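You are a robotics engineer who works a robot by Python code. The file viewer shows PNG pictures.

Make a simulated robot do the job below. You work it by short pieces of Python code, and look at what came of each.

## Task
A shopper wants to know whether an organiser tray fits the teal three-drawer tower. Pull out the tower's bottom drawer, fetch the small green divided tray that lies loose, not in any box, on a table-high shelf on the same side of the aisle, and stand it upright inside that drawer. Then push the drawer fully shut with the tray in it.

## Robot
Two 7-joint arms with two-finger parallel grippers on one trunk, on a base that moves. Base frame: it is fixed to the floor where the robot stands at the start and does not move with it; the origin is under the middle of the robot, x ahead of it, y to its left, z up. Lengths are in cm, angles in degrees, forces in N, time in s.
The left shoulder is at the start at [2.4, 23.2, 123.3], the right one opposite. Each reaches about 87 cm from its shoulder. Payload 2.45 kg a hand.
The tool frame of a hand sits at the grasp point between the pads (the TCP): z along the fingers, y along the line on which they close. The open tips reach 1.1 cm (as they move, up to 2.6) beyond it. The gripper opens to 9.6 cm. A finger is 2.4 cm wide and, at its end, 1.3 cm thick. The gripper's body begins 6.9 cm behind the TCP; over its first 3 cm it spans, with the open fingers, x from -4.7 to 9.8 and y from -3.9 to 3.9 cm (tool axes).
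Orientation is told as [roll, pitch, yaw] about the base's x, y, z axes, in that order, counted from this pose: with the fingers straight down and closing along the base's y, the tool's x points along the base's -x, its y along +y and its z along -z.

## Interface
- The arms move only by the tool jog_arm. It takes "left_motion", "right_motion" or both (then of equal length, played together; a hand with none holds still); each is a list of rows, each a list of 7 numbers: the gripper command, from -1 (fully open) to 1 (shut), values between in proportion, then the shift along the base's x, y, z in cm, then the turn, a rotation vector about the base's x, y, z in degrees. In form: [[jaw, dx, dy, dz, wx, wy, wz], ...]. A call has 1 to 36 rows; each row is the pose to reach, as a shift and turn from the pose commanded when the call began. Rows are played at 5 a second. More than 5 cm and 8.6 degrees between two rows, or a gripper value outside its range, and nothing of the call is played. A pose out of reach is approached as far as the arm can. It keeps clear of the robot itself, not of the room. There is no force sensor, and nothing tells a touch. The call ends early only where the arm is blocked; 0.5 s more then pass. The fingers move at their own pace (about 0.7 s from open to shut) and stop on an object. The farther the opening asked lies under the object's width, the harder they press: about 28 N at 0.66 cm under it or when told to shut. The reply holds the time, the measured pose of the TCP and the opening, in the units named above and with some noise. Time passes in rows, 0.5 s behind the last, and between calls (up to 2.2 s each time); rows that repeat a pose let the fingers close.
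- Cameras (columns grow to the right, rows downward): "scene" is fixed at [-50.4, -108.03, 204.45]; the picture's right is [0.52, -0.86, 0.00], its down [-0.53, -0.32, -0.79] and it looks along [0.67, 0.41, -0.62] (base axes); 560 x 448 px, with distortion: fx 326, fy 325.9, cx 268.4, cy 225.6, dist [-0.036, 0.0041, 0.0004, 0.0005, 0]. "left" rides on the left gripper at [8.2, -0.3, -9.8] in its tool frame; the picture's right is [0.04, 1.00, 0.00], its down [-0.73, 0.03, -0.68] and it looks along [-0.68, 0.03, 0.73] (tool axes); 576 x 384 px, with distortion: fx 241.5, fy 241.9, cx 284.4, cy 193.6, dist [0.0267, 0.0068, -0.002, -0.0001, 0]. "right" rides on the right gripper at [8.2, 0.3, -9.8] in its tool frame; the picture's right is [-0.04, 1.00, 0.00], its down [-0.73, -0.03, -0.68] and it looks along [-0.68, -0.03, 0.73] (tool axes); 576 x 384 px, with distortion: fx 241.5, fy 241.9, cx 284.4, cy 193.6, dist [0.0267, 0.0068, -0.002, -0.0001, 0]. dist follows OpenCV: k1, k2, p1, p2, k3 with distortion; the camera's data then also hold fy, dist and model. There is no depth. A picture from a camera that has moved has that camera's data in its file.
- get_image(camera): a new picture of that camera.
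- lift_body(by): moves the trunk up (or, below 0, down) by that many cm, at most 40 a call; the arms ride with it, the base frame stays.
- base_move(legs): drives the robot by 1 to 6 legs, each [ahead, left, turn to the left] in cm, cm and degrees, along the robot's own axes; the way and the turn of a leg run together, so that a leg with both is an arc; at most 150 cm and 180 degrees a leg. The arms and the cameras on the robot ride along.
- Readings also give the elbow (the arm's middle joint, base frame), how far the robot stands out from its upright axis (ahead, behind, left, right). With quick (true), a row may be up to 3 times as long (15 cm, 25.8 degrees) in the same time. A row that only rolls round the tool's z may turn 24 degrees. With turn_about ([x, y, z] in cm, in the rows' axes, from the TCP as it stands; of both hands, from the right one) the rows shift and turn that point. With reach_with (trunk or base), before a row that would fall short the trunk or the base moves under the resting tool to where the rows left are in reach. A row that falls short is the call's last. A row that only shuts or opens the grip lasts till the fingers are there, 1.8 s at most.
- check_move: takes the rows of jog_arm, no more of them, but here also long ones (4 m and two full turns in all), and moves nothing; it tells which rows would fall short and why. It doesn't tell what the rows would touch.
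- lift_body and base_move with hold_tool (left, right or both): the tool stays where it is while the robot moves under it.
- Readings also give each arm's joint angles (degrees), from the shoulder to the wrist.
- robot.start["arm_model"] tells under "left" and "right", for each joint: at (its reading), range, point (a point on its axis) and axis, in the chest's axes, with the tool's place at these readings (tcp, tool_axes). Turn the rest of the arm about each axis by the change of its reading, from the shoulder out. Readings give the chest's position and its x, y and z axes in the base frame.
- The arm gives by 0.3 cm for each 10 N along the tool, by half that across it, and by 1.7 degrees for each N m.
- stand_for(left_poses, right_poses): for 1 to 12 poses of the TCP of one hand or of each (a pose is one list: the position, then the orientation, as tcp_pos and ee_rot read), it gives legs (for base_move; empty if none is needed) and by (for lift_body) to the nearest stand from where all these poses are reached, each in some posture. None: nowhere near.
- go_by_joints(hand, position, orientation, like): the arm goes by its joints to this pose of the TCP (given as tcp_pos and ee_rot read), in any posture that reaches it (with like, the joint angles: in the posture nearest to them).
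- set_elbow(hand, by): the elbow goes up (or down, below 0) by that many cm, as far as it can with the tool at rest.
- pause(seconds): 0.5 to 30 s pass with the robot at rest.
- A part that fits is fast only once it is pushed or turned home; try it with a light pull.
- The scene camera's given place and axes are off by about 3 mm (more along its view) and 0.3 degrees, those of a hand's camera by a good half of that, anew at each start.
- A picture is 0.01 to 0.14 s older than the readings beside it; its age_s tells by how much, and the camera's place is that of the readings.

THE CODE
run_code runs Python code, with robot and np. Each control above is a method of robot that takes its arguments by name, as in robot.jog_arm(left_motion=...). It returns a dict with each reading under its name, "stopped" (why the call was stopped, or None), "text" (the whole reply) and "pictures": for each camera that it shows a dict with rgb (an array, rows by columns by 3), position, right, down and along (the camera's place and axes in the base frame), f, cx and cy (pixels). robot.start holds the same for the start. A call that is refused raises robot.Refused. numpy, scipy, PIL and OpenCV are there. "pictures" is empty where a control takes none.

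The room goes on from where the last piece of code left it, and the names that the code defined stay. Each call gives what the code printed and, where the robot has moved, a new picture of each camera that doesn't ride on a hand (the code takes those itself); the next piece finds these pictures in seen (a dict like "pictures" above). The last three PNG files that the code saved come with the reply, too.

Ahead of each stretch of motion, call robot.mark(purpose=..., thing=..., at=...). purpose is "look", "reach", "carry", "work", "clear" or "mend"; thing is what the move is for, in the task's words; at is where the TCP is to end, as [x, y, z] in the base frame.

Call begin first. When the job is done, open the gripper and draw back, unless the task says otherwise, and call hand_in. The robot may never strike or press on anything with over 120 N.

Request:
begin()

```text
The code runs in /workdir/runs/start0.
clock: 0.0
left_tcp_pos: [38.51, 35.42, 139.37]
left_ee_rot: [0.0, 0.2, -0.1]
left_opening: 9.59
left_joint angles: [-11.7, 136.3, 39.4, 85.3, 135.7, -108.3, 24.9]
left_elbow: [10.45, 45.79, 148.37]
right_tcp_pos: [38.4, 0.16, 134.82]
right_ee_rot: [-0.1, 0.1, 0.0]
right_opening: 9.62
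right_joint angles: [121.3, 12.4, -72.6, 83.4, -60.7, 114.5, -97.8]
right_elbow: [31.54, -27.71, 141.39]
trunk travel left (down, up): [-40.0, 16.7]
robot x, y, heading: [0.06, -0.33, 0.0]
stands out: [43.5, 27.6, 53.9, 34.7]
chest position: [0.81, 0.27, 123.1]
chest axes: [[0.9998, 0.0, -0.022], [0.0, 1.0, -0.002], [0.022, 0.002, 0.9998]]
at 0 s; pictures: scene
```

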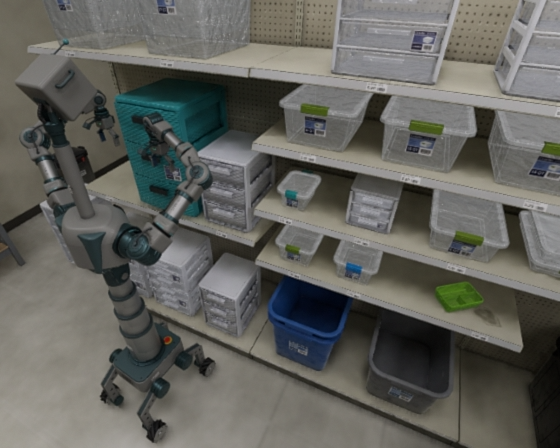

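```python
import numpy as np, cv2, json
from PIL import Image
print(robot.start.keys())
for k,v in robot.start.items():
    if k not in('pictures',): print(k, v)
def snap(cam, name=None, scale=2):
    r=robot.get_image(camera=cam)
    p=r['pictures'][cam]
    im=Image.fromarray(p['rgb'])
    im=im.resize((im.width*scale, im.height*scale), Image.LANCZOS)
    im.save(name or f'{cam}.png')
    return p
P0={c:snap(c) for c in ['scene','left','right']}
for c in P0: print(c,{k:v for k,v in P0[c].items() if k!='rgb'})
```

```text
dict_keys(['stopped', 'text', 'clock', 'left_tcp_pos', 'left_ee_rot', 'left_opening', 'left_joint angles', 'left_elbow', 'right_tcp_pos', 'right_ee_rot', 'right_opening', 'right_joint angles', 'right_elbow', 'trunk travel left (down, up)', 'robot x, y, heading', 'stands out', 'chest position', 'chest axes', 'pictures', 'arm_model'])
stopped None
text clock: 0.0
left_tcp_pos: [38.51, 35.42, 139.37]
left_ee_rot: [0.0, 0.2, -0.1]
left_opening: 9.59
left_joint angles: [-11.7, 136.3, 39.4, 85.3, 135.7, -108.3, 24.9]
left_elbow: [10.45, 45.79, 148.37]
right_tcp_pos: [38.4, 0.16, 134.82]
right_ee_rot: [-0.1, 0.1, 0.0]
right_opening: 9.62
right_joint angles: [121.3, 12.4, -72.6, 83.4, -60.7, 114.5, -97.8]
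right_elbow: [31.54, -27.71, 141.39]
trunk travel left (down, up): [-40.0, 16.7]
robot x, y, heading: [0.06, -0.33, 0.0]
stands out: [43.5, 27.6, 53.9, 34.7]
chest position: [0.81, 0.27, 123.1]
chest axes: [[0.9998, 0.0, -0.022], [0.0, 1.0, -0.002], [0.022, 0.002, 0.9998]]
clock 0.0
left_tcp_pos [38.51, 35.42, 139.37]
left_ee_rot [0.0, 0.2, -0.1]
left_opening 9.59
left_joint angles [-11.7, 136.3, 39.4, 85.3, 135.7, -108.3, 24.9]
left_elbow [10.45, 45.79, 148.37]
right_tcp_pos [38.4, 0.16, 134.82]
right_ee_rot [-0.1, 0.1, 0.0]
right_opening 9.62
right_joint angles [121.3, 12.4, -72.6, 83.4, -60.7, 114.5, -97.8]
right_elbow [31.54, -27.71, 141.39]
trunk travel left (down, up) [-40.0, 16.7]
robot x, y, heading [0.06, -0.33, 0.0]
stands out [43.5, 27.6, 53.9, 34.7]
chest position [0.81, 0.27, 123.1]
chest axes [[0.9998, 0.0, -0.022], [0.0, 1.0, -0.002], [0.022, 0.002, 0.9998]]
arm_model {'left': {'at': [-11.67, 136.29, 39.43, 85.29, 135.72, -108.27, 24.87], 'range': [[-66.0, 170.0], [-23.0, 147.0], [-147.0, 147.0], [2.0, 144.0], [-164.0, 164.0], [-115.0, 115.0], [-172.0, 172.0]], 'point': [[1.59, 15.9, 0.15], [1.59, 23.0, 0.17], [3.08, 30.1, 7.47], [9.1, 45.27, 25.36], [17.98, 43.4, 30.82], [36.36, 34.75, 37.98], [36.49, 34.77, 32.49]], 'axis': [[0.0, -1.0, -0.002], [0.98, 0.0004, -0.1992], [-0.1439, -0.6896, -0.7097], [0.5161, 0.5596, -0.6484], [-0.8533, 0.4015, -0.3327], [-0.4213, -0.9068, -0.0139], [-0.0243, -0.004, 0.9997]], 'slides': [False, False, False, False, False, False, False], 'tcp': [36.86, 34.84, 17.33], 'tool_axes': [[-0.9997, 0.001, -0.0243], [0.0009, 1.0, 0.004], [0.0243, 0.004, -0.9997]]}, 'right': {'at': [121.29, 12.37, -72.58, 83.41, -60.69, 114.48, -97.79], 'range': [[-66.0, 170.0], [-23.0, 147.0], [-147.0, 147.0], [2.0, 144.0], [-164.0, 164.0], [-115.0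, 115.0], [-172.0, 172.0]], 'point': [[1.6, -16.38, 0.09], [1.6, -23.48, 0.07], [10.17, -25.7, 5.32], [30.24, -28.03, 18.67], [33.9, -19.88, 24.34], [36.34, -0.48, 33.39], [36.48, -0.46, 27.89]], 'axis': [[0.0, -1.0, -0.002], [0.5222, 0.0017, -0.8528], [0.833, -0.2151, 0.5097], [-0.5529, -0.2939, 0.7797], [0.1133, 0.9005, 0.4199], [-0.9905, 0.1356, -0.0235], [0.0241, 0.003, -0.9997]], 'slides': [False, False, False, False, False, False, False], 'tcp': [36.84, -0.42, 12.73], 'tool_axes': [[-0.9997, 0.0001, -0.0241], [0.0001, 1.0, 0.003], [0.0241, 0.003, -0.9997]]}}
scene {'position': array([ -50.4 , -108.03,  204.45]), 'right': array([ 0.5164, -0.8564,  0.    ]), 'down': array([-0.5295, -0.3193, -0.7859]), 'along': array([ 0.673 ,  0.4058, -0.6184]), 'f': 326.0, 'cx': 268.4, 'cy': 225.6, 'fy': 325.9, 'dist': array([-0.036 ,  0.0041,  0.0004,  0.0005,  0.    ]), 'model': 'radial', 'age_s': 0.115}
left {'position': array([ 30.33,  35.11, 149.29]), 'right': array([-3.770e-02,  9.993e-01, -1.000e-04]), 'down': array([0.7344, 0.0277, 0.6781]), 'along': array([ 0.6776,  0.0255, -0.735 ]), 'f': 241.5, 'cx': 284.4, 'cy': 193.6, 'fy': 241.9, 'dist': array([ 0.0267,  0.0068, -0.002 , -0.0001,  0.    ]), 'model': 'radial', 'age_s': 0.116}
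right {'position': array([ 30.12,   0.23, 144.56]), 'right': array([ 3.970e-02,  9.992e-01, -7.000e-04]), 'down': array([ 0.7349, -0.0287,  0.6775]), 'along': array([ 0.6769, -0.0274, -0.7355]), 'f': 241.5, 'cx': 284.4, 'cy': 193.6, 'fy': 241.9, 'dist': array([ 0.0267,  0.0068, -0.002 , -0.0001,  0.    ]), 'model': 'radial', 'age_s': 0.126}
at 0 s; pictures: scene.png, left.png, right.png
```

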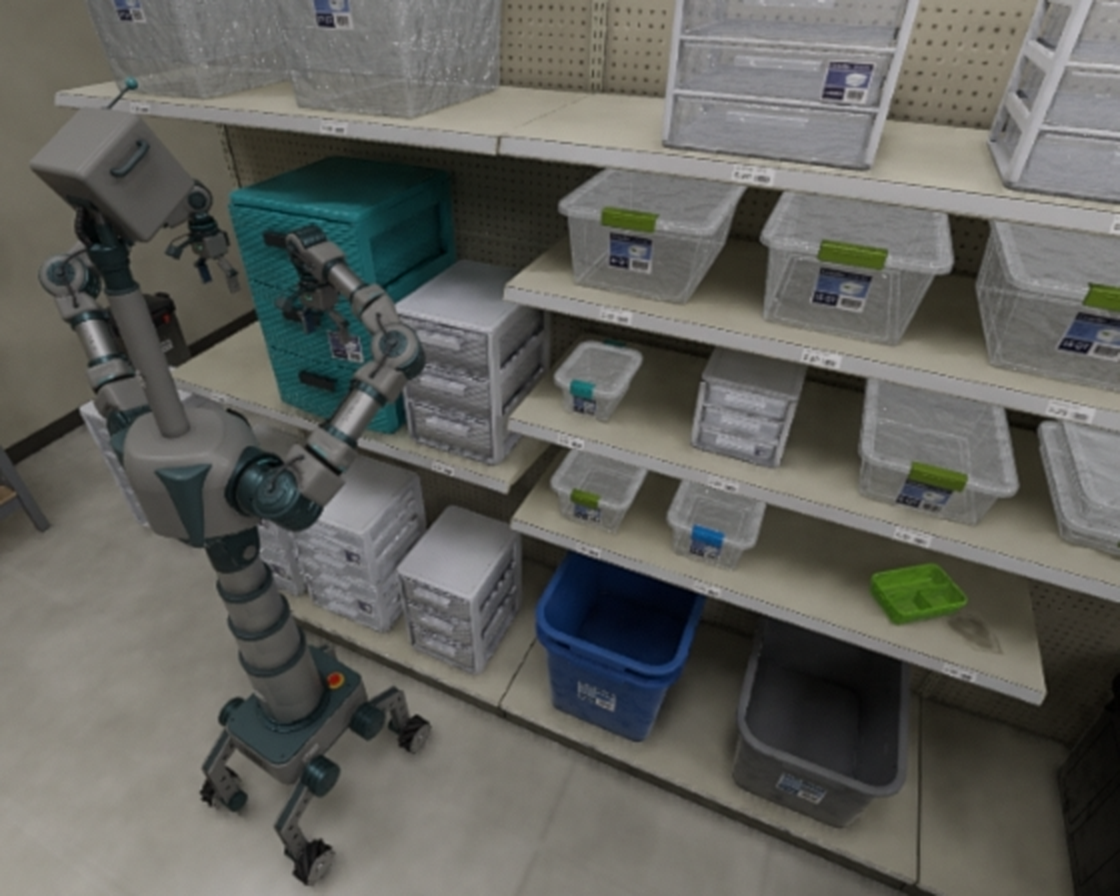

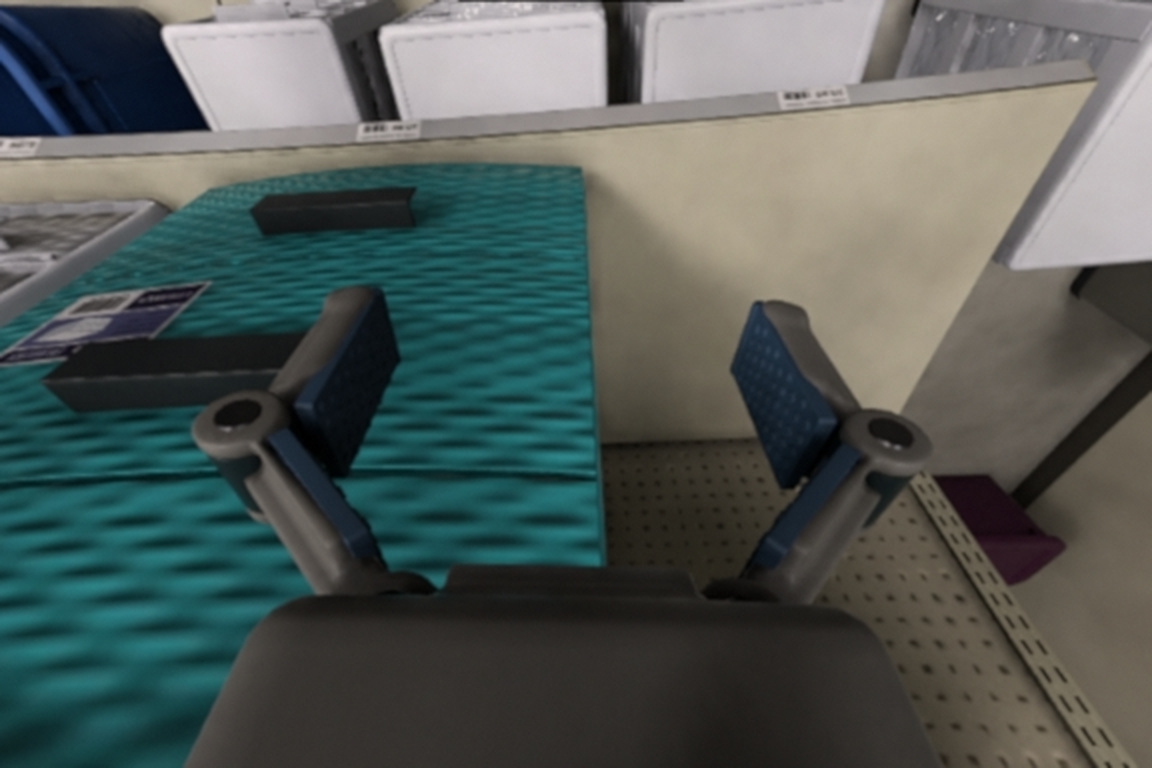

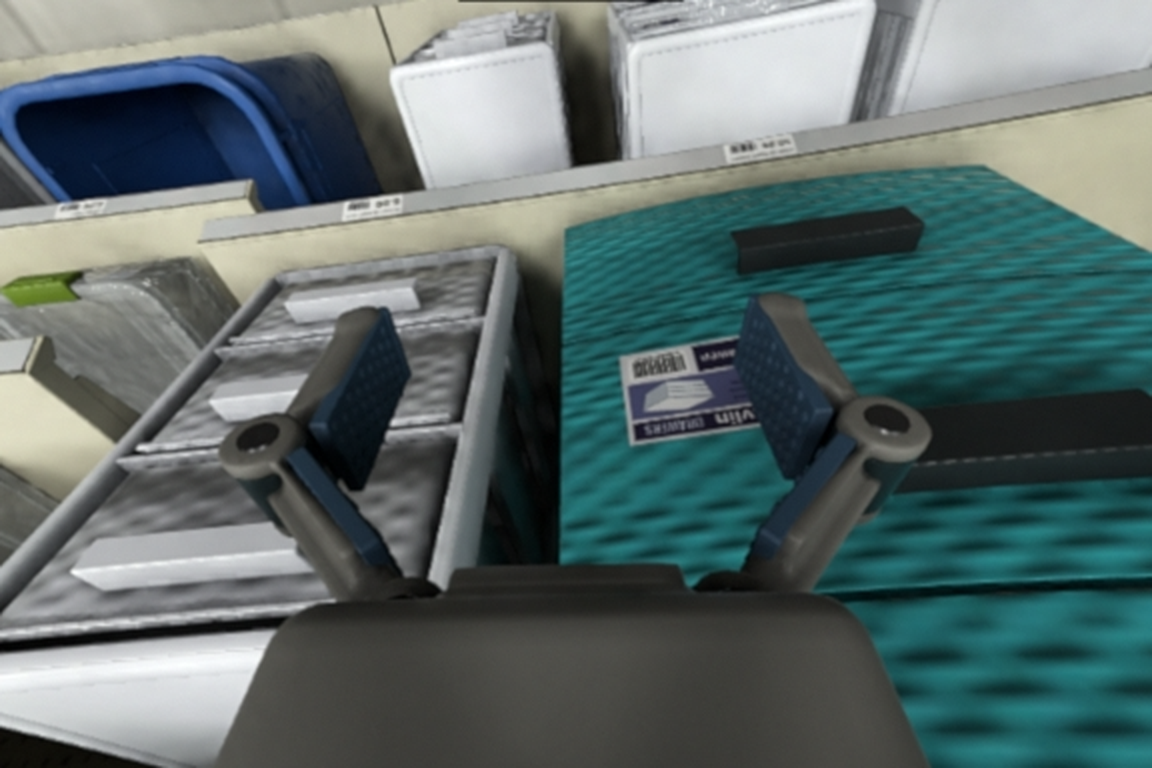

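```python
from PIL import ImageDraw
from scipy.spatial.transform import Rotation as Rot
np.set_printoptions(precision=2, suppress=True)
def Kd(p):
    return np.array([[p['f'],0,p['cx']],[0,p.get('fy',p['f']),p['cy']],[0,0,1.]]), np.array(p.get('dist',np.zeros(5)),float)
def Rc(p): return np.array([p['right'],p['down'],p['along']],float)
def ray(p,uv):
    K,d=Kd(p)
    n=cv2.undistortPoints(np.array([[uv]],float),K,d)[0,0]
    v=Rc(p).T@np.array([n[0],n[1],1.]); return v/np.linalg.norm(v)
def proj(p,X):
    K,d=Kd(p); X=np.atleast_2d(np.array(X,float))
    c=(X-np.array(p['position']))@Rc(p).T
    uv,_=cv2.projectPoints(c,np.zeros(3),np.zeros(3),K,d)
    return uv[:,0,:]
def tri(*obs):
    A=np.zeros((3,3));b=np.zeros(3)
    for p,uv in obs:
        v=ray(p,uv);M=np.eye(3)-np.outer(v,v);A+=M;b+=M@np.array(p['position'])
    X=np.linalg.solve(A,b)
    return X,[np.round(proj(p,X)[0]-np.array(uv),1) for p,uv in obs]
def onplane(p,uv,ax,val):
    v=ray(p,uv);o=np.array(p['position']);t=(val-o[ax])/v[ax];return o+t*v
def crop(p,x0,y0,x1,y1,name,s=None,step=10,pts=None,gain=1.0,lines=None,grid=True):
    im=p['rgb'][y0:y1,x0:x1].astype(np.float32)
    if gain!=1.0: im=255*(np.clip(im/255,0,1)**(1/gain))
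    im=Image.fromarray(im.clip(0,255).astype(np.uint8))
    if s is None: s=max(1,int(min(1200/(x1-x0),900/(y1-y0))))
    im=im.resize(((x1-x0)*s,(y1-y0)*s),Image.BICUBIC)
    d=ImageDraw.Draw(im,'RGBA')
    f=lambda u,v:((u-x0+.5)*s,(v-y0+.5)*s)
    for u in range((x0//step+1)*step,x1,step):
        x=f(u,0)[0]; d.line([(x,0),(x,im.height if grid else 8)],fill=(255,255,0,45 if grid else 255)); d.text((x+2,2),str(u),fill=(255,255,0,255))
    for v in range((y0//step+1)*step,y1,step):
        y=f(0,v)[1]; d.line([(0,y),(im.width if grid else 8,y)],fill=(255,255,0,45 if grid else 255)); d.text((2,y+2),str(v),fill=(255,255,0,255))
    if pts is not None:
        for u,v in pts:
            x,y=f(u,v); d.ellipse([x-3,y-3,x+3,y+3],outline=(255,0,0,255))
    if lines is not None:
        for L in lines:
            d.line([f(u,v) for u,v in L],fill=(255,0,0,200))
    im.save(name)
crop(P0['left'],90,60,310,150,'a.png',gain=1.6)
crop(P0['right'],270,60,520,160,'b.png',gain=1.6)
crop(P0['scene'],100,60,280,250,'c.png',gain=1.6)
```

```text
at 0 s; pictures: a.png, b.png, c.png
```

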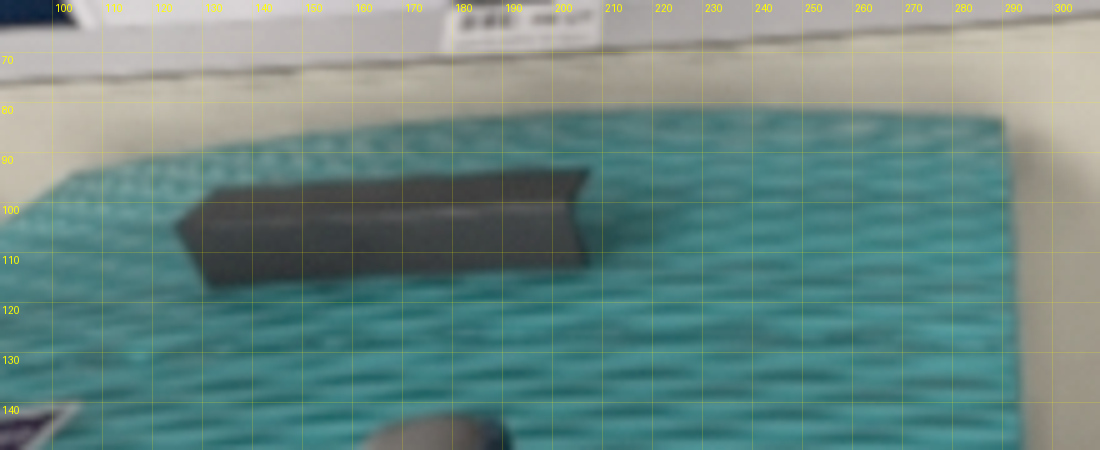

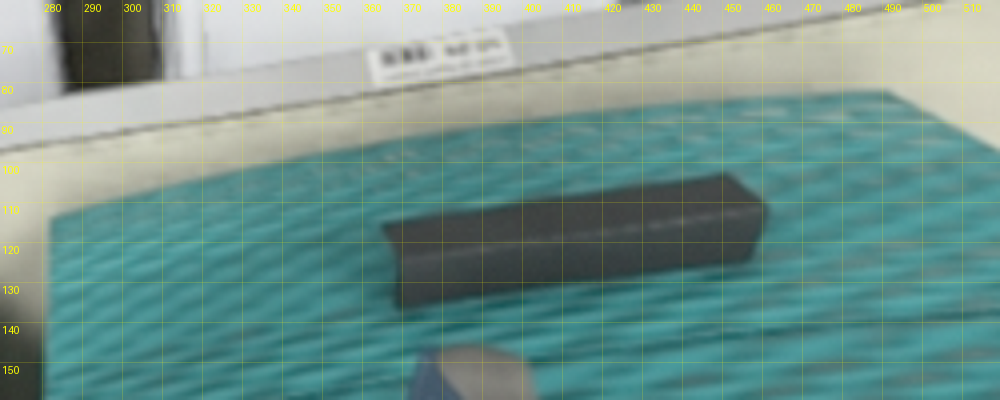

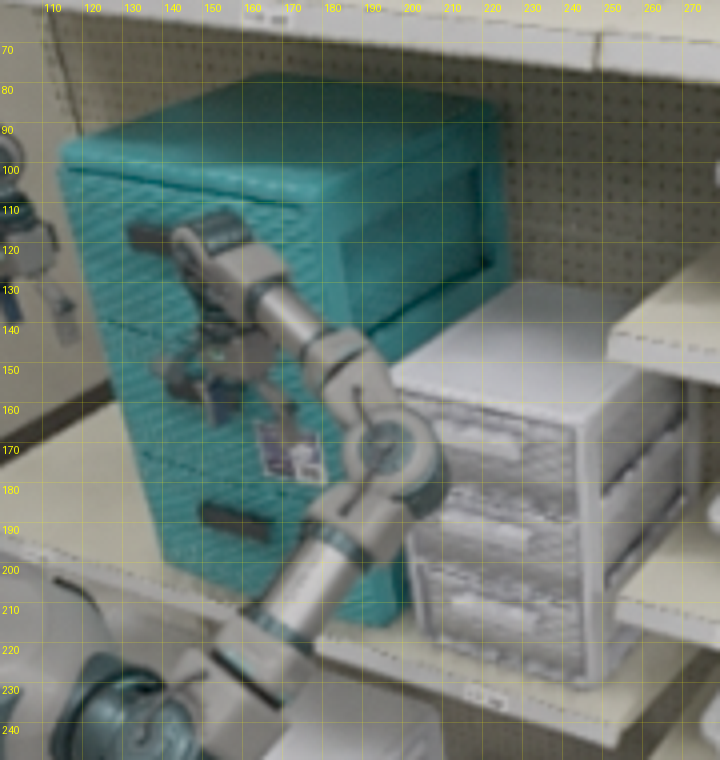

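```python
L,R,S=P0['left'],P0['right'],P0['scene']
for n,a,b in [('+y lipbot',(207.5,93.3),(451,102.7)),('+y topfront',(203,100),(461.3,111)),('+y topback',(207.5,112.8),(457,124.5)),
              ('-y lipbot',(132,97),(365,115.5)),('-y topfront',(124.5,104.5),(368.7,124)),('-y topback',(131,117),(368,137)),
              ('drawer bot +y',(290.5,83.5),(492,82.5)),('drawer bot -y',(104,94.5),(282,114)),
              ('label a',(178,70.5),(363,81)),('label b',(209,69),(398,76.5))]:
    print(n,*tri((L,a),(R,b)))
crop(L,0,130,320,260,'a.png',gain=1.6)
crop(R,270,130,576,320,'b.png',gain=1.6)
crop(S,400,250,540,360,'c.png',gain=1.3)
```

```text
+y lipbot [ 45.39  23.42 109.93] [array([ 0. , -0.1]), array([-0. ,  0.1])]
+y topfront [ 45.36  23.38 112.72] [array([ 0., -0.]), array([0., 0.])]
+y topback [ 47.32  23.7  112.72] [array([ 0. , -0.1]), array([-0. ,  0.1])]
-y lipbot [ 46.49  11.5  110.25] [array([0. , 0.1]), array([ 0. , -0.1])]
-y topfront [ 46.63  11.45 112.73] [array([-0. , -0.2]), array([-0. ,  0.2])]
-y topback [ 48.56  11.7  112.87] [array([0. , 0.1]), array([ 0. , -0.1])]
drawer bot +y [47.34 36.98 98.01] [array([0. , 0.1]), array([ 0. , -0.1])]
drawer bot -y [51.2  -1.12 98.32] [array([-0. , -0.1]), array([-0. ,  0.1])]
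label a [46.33 14.36 96.45] [array([-0. , -0.3]), array([-0. ,  0.3])]
label b [45.78 20.61 96.55] [array([0., 0.]), array([ 0. , -0.1])]
at 0 s; pictures: a.png, b.png, c.png
```

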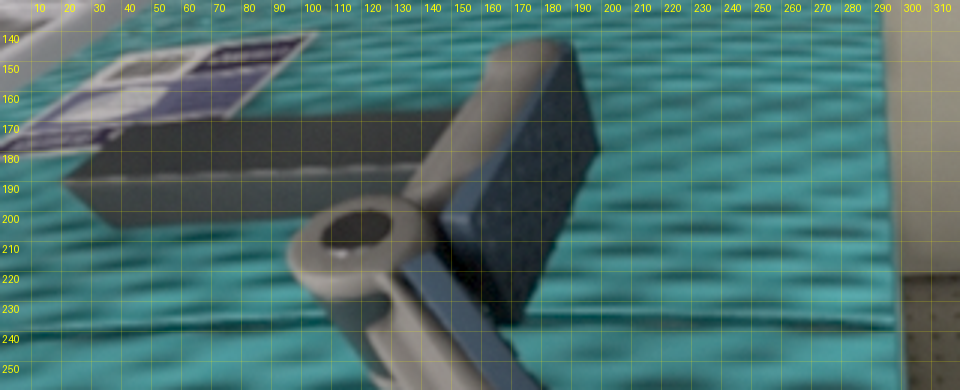

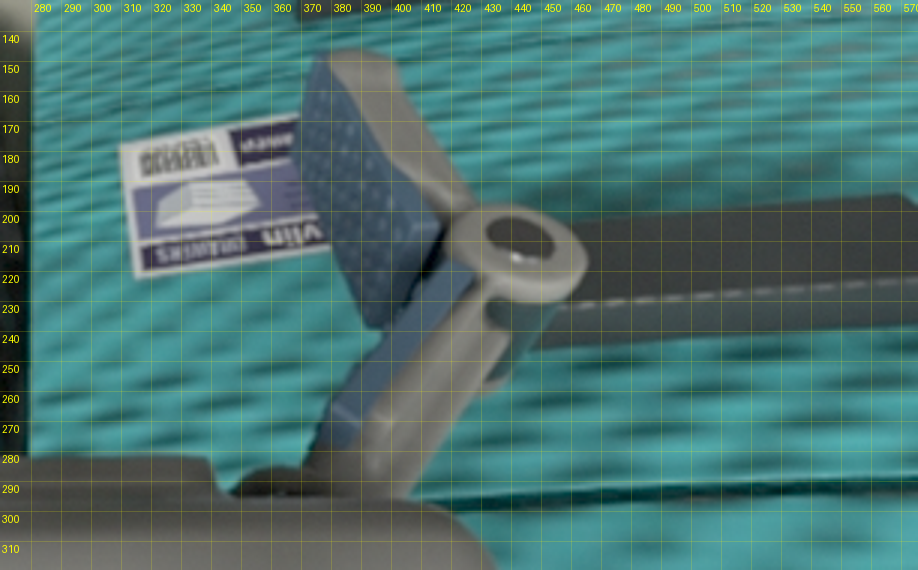

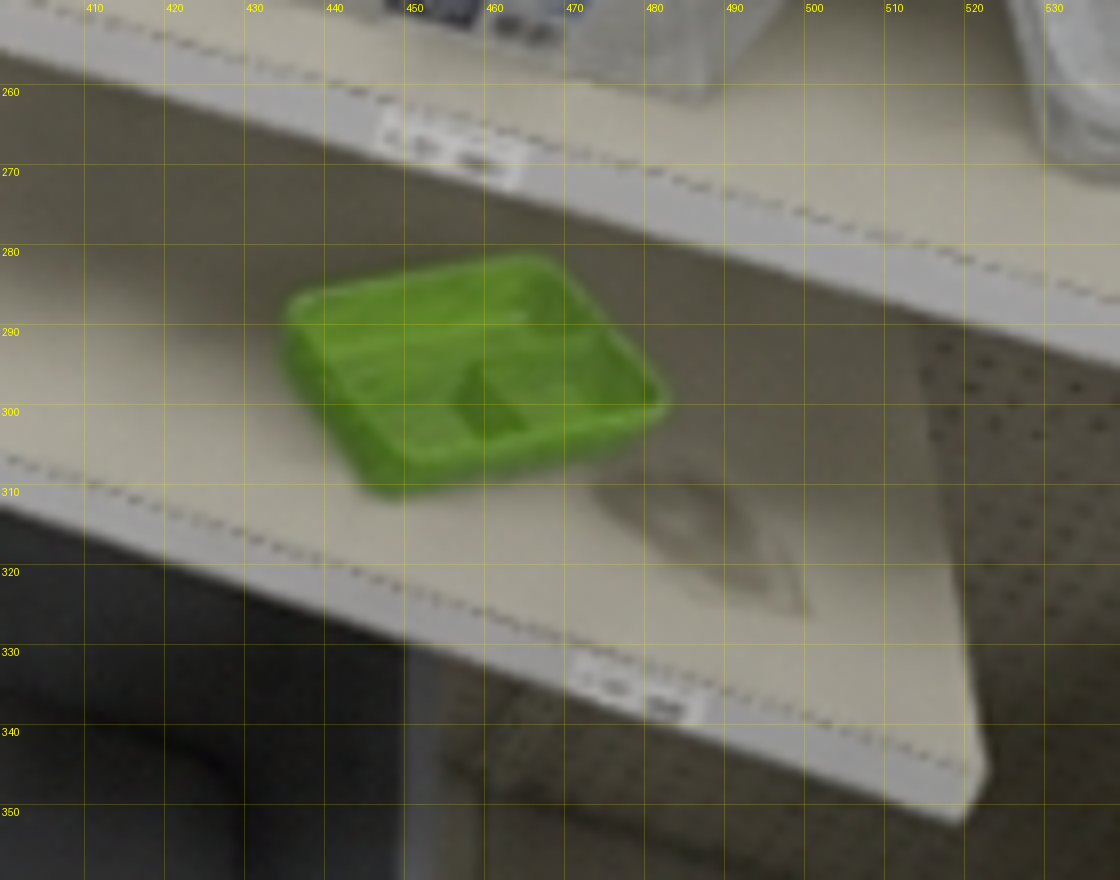

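```python
crop(R,0,60,200,220,'a.png',gain=1.2)
crop(S,230,120,350,290,'b.png',gain=1.2)
crop(R,260,20,576,220,'c.png',gain=1.8,grid=False)
```

```text
at 0 s; pictures: a.png, b.png, c.png
```

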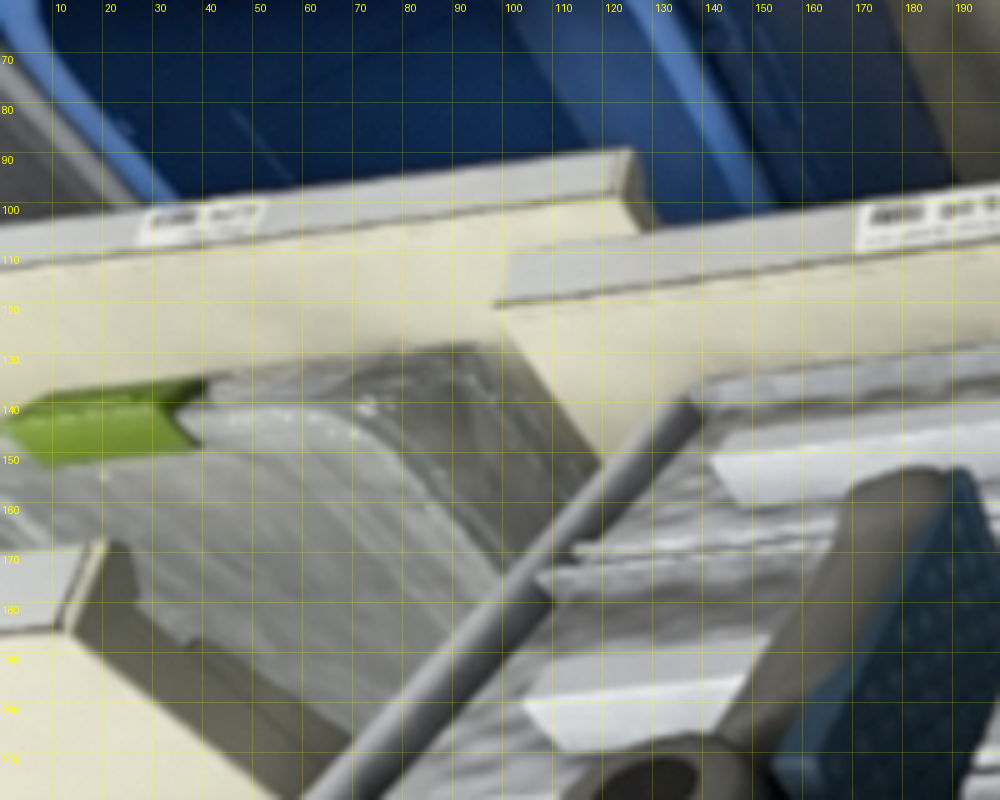

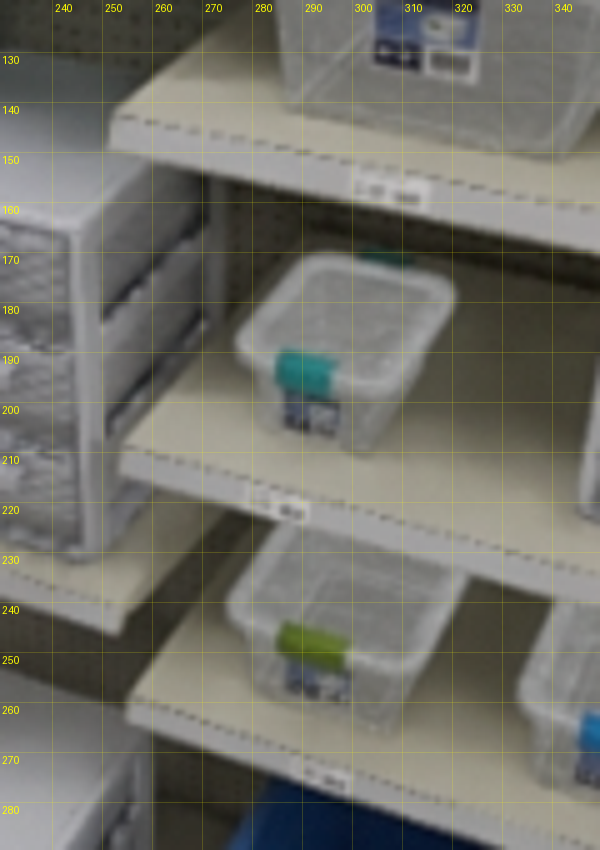

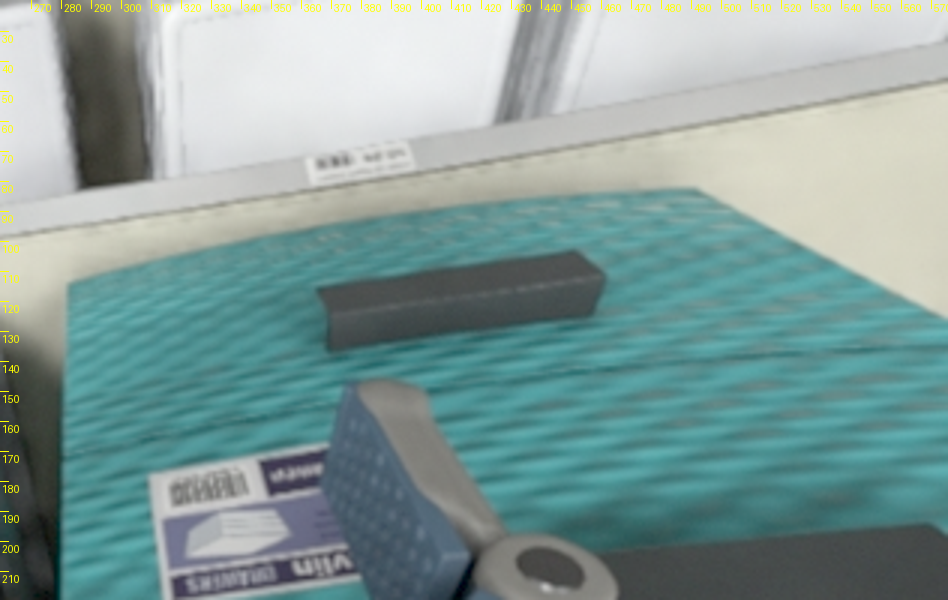

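```python
print('low right shelf top corner',*tri((R,(123,99)),(S,(255.7,259.5))))
print('low right shelf bottom corner',*tri((R,(125,89.3)),(S,(255.3,263.7))))
print('2nd right shelf top corner',*tri((R,(12.5,186)),(S,(254.3,208.7))))
print('2nd right shelf bottom corner',*tri((R,(20,167.5)),(S,(254,214))))
print('tower shelf top corner',*tri((R,(98.5,120.5)),(S,(254,242))))
print('tower shelf bot corner',*tri((R,(101.5,110)),(S,(253,246.3))))
print('handle in scene',proj(S,[[45.39,23.42,109.93],[45.36,23.38,112.72],[46.49,11.5,110.25],[46.63,11.45,112.73],[47.34,36.98,98.01]]))
print('shelf left end', onplane(L,(547,40),2,96.5))
for z in (83,84,85,86):
    print(z, onplane(S,(255.7,259.5),2,z), onplane(S,(522.5,346.3),2,z), onplane(S,(400,306.5),2,z))
```

```text
low right shelf top corner [ 51.54 -39.2   85.73] [array([ 0.3, -2. ]), array([ 0.6, -0.6])]
low right shelf bottom corner [ 50.44 -39.35  83.35] [array([ 0.1, -0.7]), array([ 0.2, -0.2])]
2nd right shelf top corner [ 51.71 -38.96 117.73] [array([ 0.2, -1.4]), array([ 0.2, -0.4])]
2nd right shelf bottom corner [ 50.69 -39.24 115.16] [array([-0.1,  0.4]), array([-0.1,  0.1])]
tower shelf top corner [ 51.48 -38.44  97.43] [array([ 0.2, -1.7]), array([ 0.4, -0.5])]
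tower shelf bot corner [ 50.37 -38.41  95.25] [array([ 0.1, -1.1]), array([ 0.3, -0.3])]
handle in scene [[152.33 191.76]
 [151.22 187.41]
 [169.6  196.47]
 [168.99 192.41]
 [143.   201.12]]
shelf left end [39.5  83.19 96.5 ]
83 [ 53.29 -37.61  83.  ] [  66.81 -160.94   83.  ] [  61.47 -111.34   83.  ]
84 [ 52.43 -38.19  84.  ] [  65.85 -160.5    84.  ] [  60.55 -111.31   84.  ]
85 [ 51.58 -38.77  85.  ] [  64.88 -160.07   85.  ] [  59.63 -111.29   85.  ]
86 [ 50.73 -39.35  86.  ] [  63.92 -159.63   86.  ] [  58.71 -111.26   86.  ]
at 0 s; pictures: none, as the robot has not moved
```

```python
for h in (3,4,5,6):
    C=np.array([onplane(S,uv,2,85.5+h) for uv in [(434,286.8),(467.5,280.5),(484,300),(449.5,308)]])
    print(h,C.round(1).tolist(),[round(np.linalg.norm(C[i]-C[(i+1)%4]),1) for i in range(4)],[round(np.degrees(np.arctan2(*(C[(i+1)%4]-C[i])[[1,0]])),1) for i in range(4)])
print(onplane(S,(447.5,312.5),2,85.5))
th=np.radians(5.9); n_in=np.array([np.cos(th),np.sin(th),0]); t_l=np.array([-np.sin(th),np.cos(th),0])
def onpl(p,uv,X0,n):
    v=ray(p,uv);o=np.array(p['position']);return o+v*((np.array(X0)-o)@n)/(v@n)
X0=[47.34,36.98,98.01]
print('gap',onpl(R,(281,172),X0,n_in), onpl(L,(296,239),X0,n_in), onpl(S,(128,170),X0,n_in),onpl(S,(115,101),X0,n_in),onpl(S,(114,96),X0,n_in))
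print('tower back', onplane(S,(225,86),2,161),onplane(S,(165,77),2,161),onplane(S,(114,96),2,161),onplane(S,(181,104),2,161))
crop(S,400,200,560,448,'a.png',gain=1.5,grid=False)
crop(S,0,150,300,448,'b.png',gain=1.3,grid=False,step=20)
```

```text
3 [[76.1, -122.2, 88.5], [88.6, -135.6, 88.5], [79.5, -143.3, 88.5], [66.7, -130.3, 88.5]] [np.float64(18.3), np.float64(12.0), np.float64(18.3), np.float64(12.4)] [np.float64(-46.9), np.float64(-139.4), np.float64(134.5), np.float64(40.7)]
4 [[75.1, -122.1, 89.5], [87.4, -135.3, 89.5], [78.4, -143.0, 89.5], [65.7, -130.1, 89.5]] [np.float64(18.1), np.float64(11.9), np.float64(18.1), np.float64(12.3)] [np.float64(-46.9), np.float64(-139.4), np.float64(134.5), np.float64(40.7)]
5 [[74.0, -122.0, 90.5], [86.2, -135.1, 90.5], [77.3, -142.7, 90.5], [64.7, -129.9, 90.5]] [np.float64(18.0), np.float64(11.8), np.float64(18.0), np.float64(12.2)] [np.float64(-46.9), np.float64(-139.4), np.float64(134.5), np.float64(40.7)]
6 [[72.9, -121.8, 91.5], [85.0, -134.8, 91.5], [76.2, -142.4, 91.5], [63.7, -129.7, 91.5]] [np.float64(17.8), np.float64(11.7), np.float64(17.8), np.float64(12.1)] [np.float64(-46.9), np.float64(-139.4), np.float64(134.5), np.float64(40.7)]
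[  66.66 -130.46   85.5 ]
gap [ 51.28  -1.12 116.99] [ 47.36  36.76 136.57] [ 46.83  41.95 117.43] [ 47.33  37.11 155.95] [ 47.35  36.86 158.34]
tower back [ 79.17  -5.49 161.  ] [ 77.29  32.67 161.  ] [ 41.7   28.49 161.  ] [ 48.24  -6.03 161.  ]
at 0 s; pictures: a.png, b.png
```

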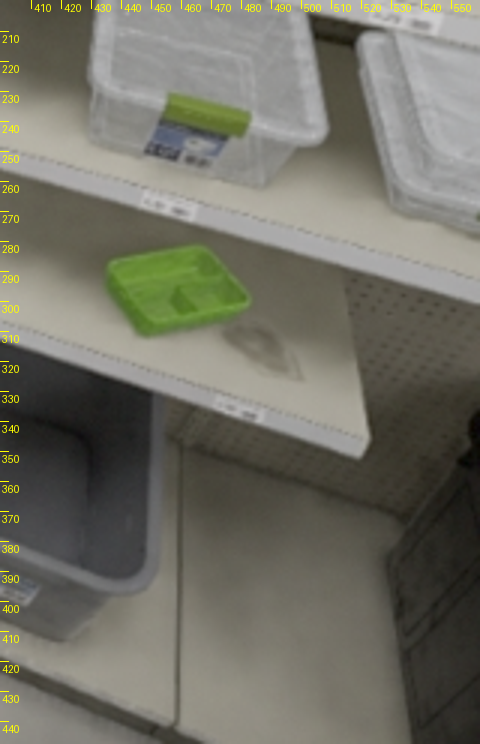

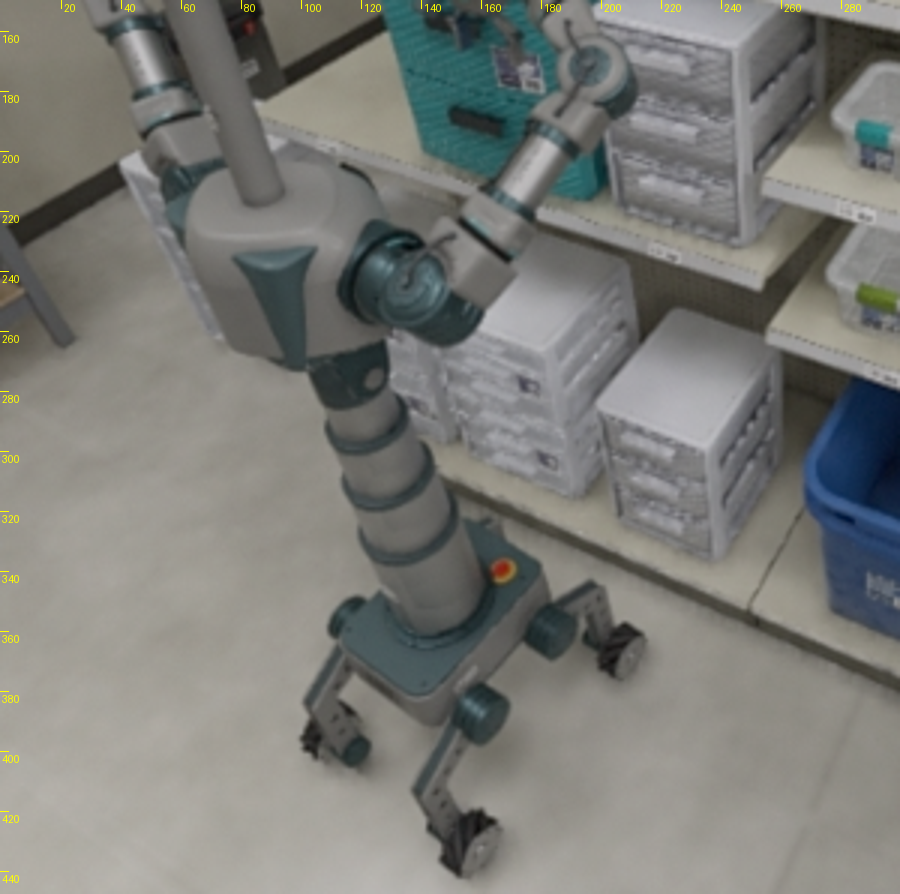

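```python
for uv in [(0,447),(0,350),(0,300),(22,264),(50,447),(100,447),(200,447),(300,447),(440,447),(535,447),(250,357),(150,312)]:
    print(uv,onplane(S,uv,2,0))
AM=robot.start['arm_model']
def fk(side,q):
    m=AM[side]; T=np.eye(4); pts=[]
    for i in range(7):
        a=np.array(m['axis'][i]);a=a/np.linalg.norm(a);p=np.array(m['point'][i])
        pts.append((T@np.r_[p,1])[:3])
        Ri=Rot.from_rotvec(a*np.radians(q[i]-m['at'][i])).as_matrix()
        Ti=np.eye(4);Ti[:3,:3]=Ri;Ti[:3,3]=p-Ri@p
        T=T@Ti
    tcp=(T@np.r_[m['tcp'],1])[:3]
    Rt=T[:3,:3]@np.array(m['tool_axes']).T
    return tcp,Rt,np.array(pts)
R0=np.array([[-1,0,0],[0,1,0],[0,0,-1.]])
def rpy2R(r): return Rot.from_euler('xyz',r,degrees=True).as_matrix()@R0
def R2rpy(Rm): return Rot.from_matrix(Rm@R0.T).as_euler('xyz',degrees=True)
st=robot.start
Cp=np.array(st['chest position']);Ca=np.array(st['chest axes']).T
t,Rt,pts=fk('left',st['left_joint angles'])
print(Cp+Ca@t, R2rpy(Ca@Rt)); print((Cp+pts@Ca.T))
print(np.linalg.norm(pts[3]-pts[1]),np.linalg.norm(pts[5]-pts[3]),np.linalg.norm(t-pts[5]))
crop(S,0,20,230,270,'a.png',gain=1.3,grid=False,step=20)
```

```text
(0, 447) [-75.37  51.28   0.  ]
(0, 350) [-44.44 114.02   0.  ]
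(0, 300) [-21.76 160.87   0.  ]
(22, 264) [  9.97 187.11  -0.  ]
(50, 447) [-60.09  27.43   0.  ]
(100, 447) [-45.08   3.77   0.  ]
(200, 447) [-15.79 -43.22   0.  ]
(300, 447) [ 12.71 -90.19   0.  ]
(440, 447) [  51.86 -156.82    0.  ]
(535, 447) [  78.32 -203.16    0.  ]
(250, 357) [ 43.2  -37.11   0.  ]
(150, 312) [34.18 48.47 -0.  ]
[ 38.05  35.16 139.51] [ 0.16 -0.06 -0.01]
[[  2.4   16.17 123.18]
 [  2.4   23.27 123.19]
 [  4.06  30.38 130.44]
 [ 10.48  45.59 148.16]
 [ 19.48  43.73 153.42]
 [ 38.03  35.09 160.17]
 [ 38.03  35.11 154.68]]
34.45125728015154 31.828327110353516 20.6562484500605
at 0 s; pictures: a.png
```

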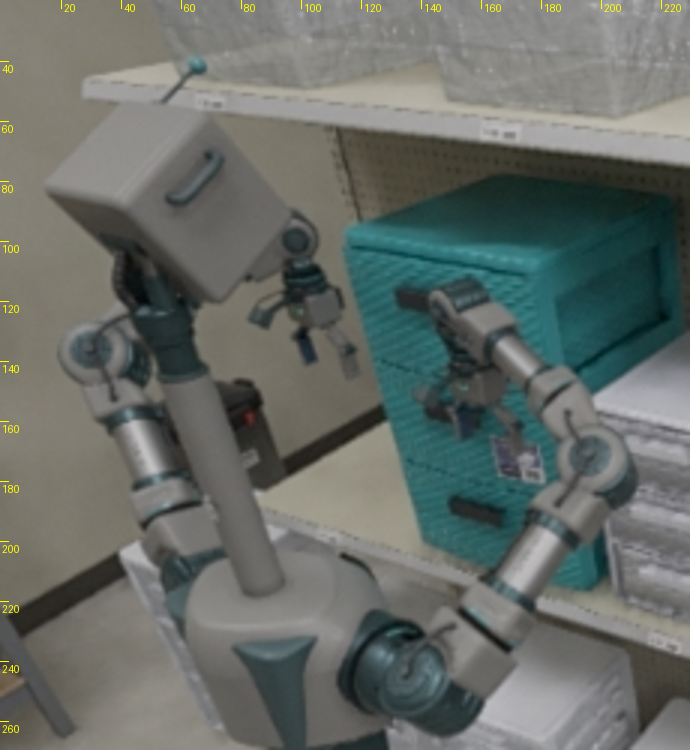

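```python
from scipy.spatial.transform import Slerp
def Rtool(z,x):
    z=np.array(z,float);z/=np.linalg.norm(z);x=np.array(x,float);x-=z*(x@z);x/=np.linalg.norm(x)
    return np.column_stack([x,np.cross(z,x),z])
def row(j,p0,Ra,p,Rb):
    return [float(j)]+[float(v) for v in np.array(p)-np.array(p0)]+[float(v) for v in np.degrees(Rot.from_matrix(Rb@Ra.T).as_rotvec())]
p0=np.array(st['left_tcp_pos']);Ra=rpy2R(st['left_ee_rot'])
Rh=Rtool([1,0,0],[0,-1,0])
def tilt(yaw,t):
    a=np.array([np.cos(np.radians(yaw)),np.sin(np.radians(yaw)),0]);t=np.radians(t)
    return Rtool(a*np.sin(t)+np.array([0,0,-np.cos(t)]), a*np.cos(t)+np.array([0,0,np.sin(t)]))
rows=[row(-1,p0,Ra,[66,12.7,111.4],Rh),row(-1,p0,Ra,[73.7,12.7,111.4],Rh),row(-1,p0,Ra,[51.7,12.7,111.4],Rh),row(-1,p0,Ra,[47,12.7,111.4],Rh)]
r=robot.check_move(left_motion=rows);print(r['text'])
print(r.keys())
```

```text
left hand would fall short: row 1, 2, 3, 4 (row 1: joint 1, 7 at its end (1 is at the shoulder); short by 9.6 cm and 26.0 degrees; another posture of the arm reaches the last pose; with reach_with the robot looks for a place from which the rows are in reach)
dict_keys(['stopped', 'text', 'left hand would fall short', 'pictures'])
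at 0 s; pictures: scene
```

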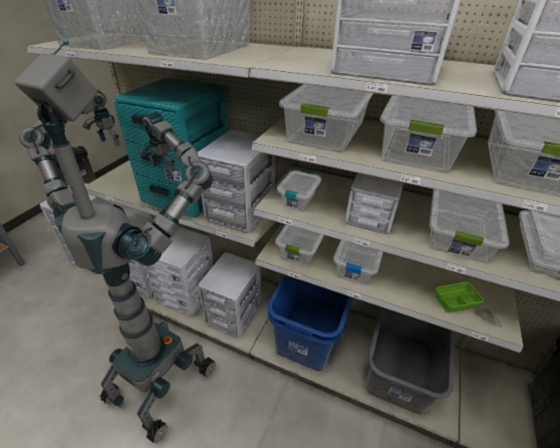

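```python
from scipy.optimize import least_squares
def ik(side,pos,Rm,q0,chest=(0.81,0.27,123.1),Cax=None,w=0.02,elb=None):
    Cax=Ca if Cax is None else Cax
    rg=np.array(AM[side]['range']); q0=np.clip(np.array(q0,float),rg[:,0]+.01,rg[:,1]-.01)
    pl=Cax.T@(np.array(pos)-np.array(chest)); Rl=Cax.T@Rm
    def res(q):
        t,Rt,pts=fk(side,q)
        r=[(t-pl),Rot.from_matrix(Rt@Rl.T).as_rotvec()*30,(q-q0)*w*0.1]
        if elb is not None: r.append([((np.array(chest)+Cax@pts[3])[2]-elb)*0.2])
        return np.concatenate(r)
    s=least_squares(res,q0,bounds=(rg[:,0],rg[:,1]),x_scale=30)
    t,Rt,pts=fk(side,s.x)
    return s.x,np.linalg.norm(s.fun[:6]),np.array(chest)+pts@Cax.T
def show(side,name,pos,Rm,q0,**k):
    q,e,pts=ik(side,pos,Rm,q0,**k)
    print(f'{name:10s}',q.round(0),'err %.2f'%e,'elb',pts[3].round(0),'wr',pts[5].round(0));return q
rng=np.random.default_rng(0)
for name,pos,Rm in [('grasp',[73.7,12.7,111.4],Rh),('pulled',[50,12.7,111.4],Rh),('tray',[58,-5,89],tilt(-52,35)),('place',[50,12,102],tilt(-90,30))]:
    print(name)
    for ez in (100,110,120,130,140):
        seen_=[]
        for k in range(8):
            rg=np.array(AM['left']['range']);q0=rng.uniform(rg[:,0],rg[:,1])
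            q,e,pts=ik('left',pos,Rm,q0,w=0.001,elb=ez)
            if e<0.1 and abs(pts[3][2]-ez)<1 and not any(np.abs(q-s).max()<8 for s in seen_):
                seen_.append(q);print('  ',ez,q.round(0),pts[3].round(0))
```

```text
grasp
   100 [ 44.  10. -32.  84. 155.  41. -41.] [ 27.  28. 100.]
   110 [ 65.  27. -70.  84. 160.  53.  -6.] [ 32.  36. 110.]
   110 [ 63.  26. -67.  84. -21. -52. 172.] [ 31.  36. 109.]
   120 [  87.   28. -103.   84.  -12.  -59. -162.] [ 34.  37. 120.]
pulled
   100 [ 36.  35. -56. 134. 149.  79. -25.] [ 21.  41. 100.]
   100 [ 36.  35. -56. 134. -31. -79. 155.] [ 21.  41. 100.]
   110 [ 61.  43. -84. 134. 155.  89.  -5.] [ 26.  44. 110.]
   120 [  87.   40. -110.  134.  163.   97.   14.] [ 30.  43. 120.]
   130 [ 108.   30. -133.  134.   -7. -101. -145.] [ 33.  38. 130.]
tray
   100 [  45.    8.  -48.   79. -140.   70.   -6.] [ 28.  26. 100.]
   110 [  67.   17.  -84.   79.   61.  -50. -167.] [ 33.  31. 110.]
   110 [  67.   17.  -84.   79. -119.   50.   13.] [ 33.  31. 110.]
   120 [  88.   14. -116.   79.   76.  -30. -155.] [ 36.  29. 120.]
   120 [  88.   14. -116.   79. -104.   30.   25.] [ 36.  29. 120.]
place
   100 [  43.   16.  -17.   99.   62. -115.  133.] [ 27.  32. 100.]
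   100 [  43.   16.  -17.   99. -118.  115.  -47.] [ 27.  32. 100.]
   110 [ 60.  38. -51.  98.  87. -87. 141.] [ 28.  43. 110.]
   110 [ 60.  38. -51.  99. -93.  87. -39.] [ 28.  43. 110.]
   120 [ 83.  46. -85.  98. 104. -67. 139.] [ 28.  46. 120.]
   120 [ 83.  46. -85.  98. -76.  67. -41.] [ 28.  46. 120.]
   130 [ 109.   41. -120.   98.  -55.   49.  -51.] [ 29.  44. 130.]
at 0 s; pictures: none, as the robot has not moved
```

```python
RhL=Rtool([1,0,0],[0,1,0])
print(R2rpy(RhL))
rows=[row(-1,p0,Ra,[64,12.7,111.4],RhL),row(-1,p0,Ra,[73.7,12.7,111.4],RhL),row(-1,p0,Ra,[51.7,12.7,111.4],RhL),row(-1,p0,Ra,[47,12.7,111.4],RhL)]
print(robot.check_move(left_motion=rows)['text'])
qs=np.array(st['left_joint angles'])
for ez in (100,108,116):
    q=show('left','pre',[63,12.7,111.4],RhL,[50,25,-50,100,-25,-55,-20],w=0.001,elb=ez)
    for s in np.linspace(0,1,9):
        t,Rt,pts=fk('left',qs+(q-qs)*s)
        print('   ',(Cp+Ca@t).round(0),(Cp+Ca@pts[3]).round(0),(Cp+Ca@pts[5]).round(0),(Ca@Rt)[:,2])
```

```text
[ 90.   0. -90.]
left hand would fall short: row 1, 2, 3, 4 (row 1: joint 1, 2 at its end (1 is at the shoulder); short by 6.4 cm and 18.0 degrees; another posture of the arm reaches the last pose; with reach_with the robot looks for a place from which the rows are in reach)
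pre        [ 41.  26. -47. 110. -25. -60. -29.] err 0.00 elb [ 24.  36. 100.] wr [ 42.  13. 111.]
    [ 38.  35. 140.] [ 10.  46. 148.] [ 38.  35. 160.] [ 0.  0. -1.]
    [ 39.  49. 134.] [  7.  51. 142.] [ 36.  47. 154.] [ 0.14  0.11 -0.98]
    [ 40.  59. 126.] [  5.  55. 135.] [ 35.  54. 145.] [ 0.2   0.23 -0.95]
    [ 41.  65. 116.] [  5.  57. 127.] [ 36.  58. 135.] [ 0.24  0.33 -0.91]
    [ 45.  64. 107.] [  7.  57. 119.] [ 38.  56. 124.] [ 0.33  0.41 -0.85]
    [ 51.  58. 100.] [ 10.  55. 111.] [ 41.  49. 116.] [ 0.48  0.45 -0.75]
    [58. 47. 98.] [ 14.  50. 105.] [ 44.  39. 111.] [ 0.7  0.4 -0.6]
    [ 63.  31. 102.] [ 19.  44. 101.] [ 44.  26. 109.] [ 0.91  0.24 -0.35]
    [ 63.  13. 111.] [ 24.  36. 100.] [ 42.  13. 111.] [1. 0. 0.]
pre        [ 58.  35. -70. 110. -22. -68.  -9.] err 0.00 elb [ 28.  41. 108.] wr [ 42.  13. 111.]
    [ 38.  35. 140.] [ 10.  46. 148.] [ 38.  35. 160.] [ 0.  0. -1.]
    [ 38.  49. 134.] [  7.  51. 143.] [ 36.  47. 155.] [ 0.12  0.13 -0.99]
    [ 38.  60. 126.] [  4.  55. 136.] [ 35.  55. 146.] [ 0.14  0.26 -0.96]
    [ 39.  66. 116.] [  4.  57. 129.] [ 35.  58. 135.] [ 0.15  0.37 -0.92]
    [ 42.  65. 108.] [  6.  57. 121.] [ 38.  56. 125.] [ 0.22  0.47 -0.85]
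    [ 49.  60. 102.] [ 10.  56. 115.] [ 41.  49. 117.] [ 0.38  0.53 -0.76]
    [ 57.  48. 100.] [ 16.  52. 110.] [ 44.  38. 113.] [ 0.63  0.5  -0.59]
    [ 63.  32. 104.] [ 22.  47. 108.] [ 45.  25. 111.] [ 0.88  0.32 -0.34]
    [ 63.  13. 111.] [ 28.  41. 108.] [ 42.  13. 111.] [1. 0. 0.]
pre        [ 77.  38. -93. 110. -17. -73.   7.] err 0.00 elb [ 30.  42. 116.] wr [ 42.  13. 111.]
    [ 38.  35. 140.] [ 10.  46. 148.] [ 38.  35. 160.] [ 0.  0. -1.]
    [ 37.  50. 134.] [  6.  51. 143.] [ 35.  47. 155.] [ 0.1   0.13 -0.99]
    [ 36.  61. 126.] [  3.  55. 136.] [ 34.  56. 146.] [ 0.1   0.25 -0.96]
    [ 36.  66. 116.] [  3.  57. 129.] [ 35.  59. 135.] [ 0.08  0.35 -0.93]
    [ 41.  65. 107.] [  6.  57. 122.] [ 38.  56. 125.] [ 0.14  0.46 -0.88]
    [ 49.  59. 101.] [ 12.  56. 117.] [ 42.  47. 117.] [ 0.31  0.55 -0.78]
    [ 57.  47. 101.] [ 18.  52. 114.] [ 45.  36. 113.] [ 0.59  0.54 -0.6 ]
    [ 63.  31. 105.] [ 25.  48. 114.] [ 45.  23. 112.] [ 0.87  0.36 -0.33]
    [ 63.  13. 111.] [ 30.  42. 116.] [ 42.  13. 111.] [1. 0. 0.]
at 0 s; pictures: scene
```

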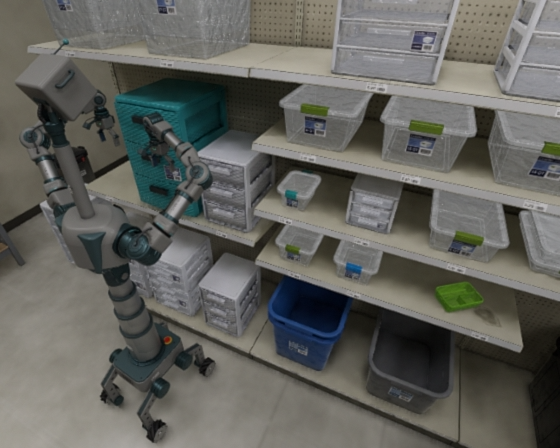

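```python
th=np.radians(5.8); U=np.array([np.cos(th),np.sin(th),0]); V=np.array([-np.sin(th),np.cos(th),0]); Z=np.array([0,0,1.])
def W(u,v,z): return u*U+v*V+z*Z
def A(X): X=np.array(X,float); return np.stack([X@U,X@V,X[...,2]],-1)
H=np.array([46.0,17.42,111.4]); print(A(H))
robot.mark(purpose='reach',thing="the tower's bottom drawer",at=[float(v) for v in H-0.85*U])
r=robot.base_move(legs=[[-27,-1,5.8]]); print(r['text']); last=r
P1={c:snap(c) for c in ['left','right','scene']}
```

```text
[ 47.52  12.68 111.4 ]
clock: 2.5
left_tcp_pos: [8.22, 36.64, 139.37]
left_ee_rot: [-0.1, 0.0, 5.7]
left_opening: 9.59
left_joint angles: [-11.8, 136.3, 39.4, 85.2, 135.8, -108.3, 24.9]
left_elbow: [-20.74, 44.16, 148.36]
right_tcp_pos: [11.53, 1.54, 134.85]
right_ee_rot: [-0.1, 0.1, 5.8]
right_opening: 9.62
right_joint angles: [121.3, 12.3, -72.6, 83.4, -60.7, 114.5, -97.8]
right_elbow: [7.68, -26.82, 141.5]
trunk travel left (down, up): [-40.0, 16.7]
robot x, y, heading: [-26.63, -2.04, 5.6]
stands out: [43.6, 30.2, 53.9, 34.7]
chest position: [-25.87, -2.08, 123.19]
chest axes: [[0.9947, 0.1, -0.0222], [-0.1001, 0.995, -0.002], [0.0219, 0.0042, 0.9998]]
at 2 s; pictures: scene, left.png, right.png, scene.png
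```

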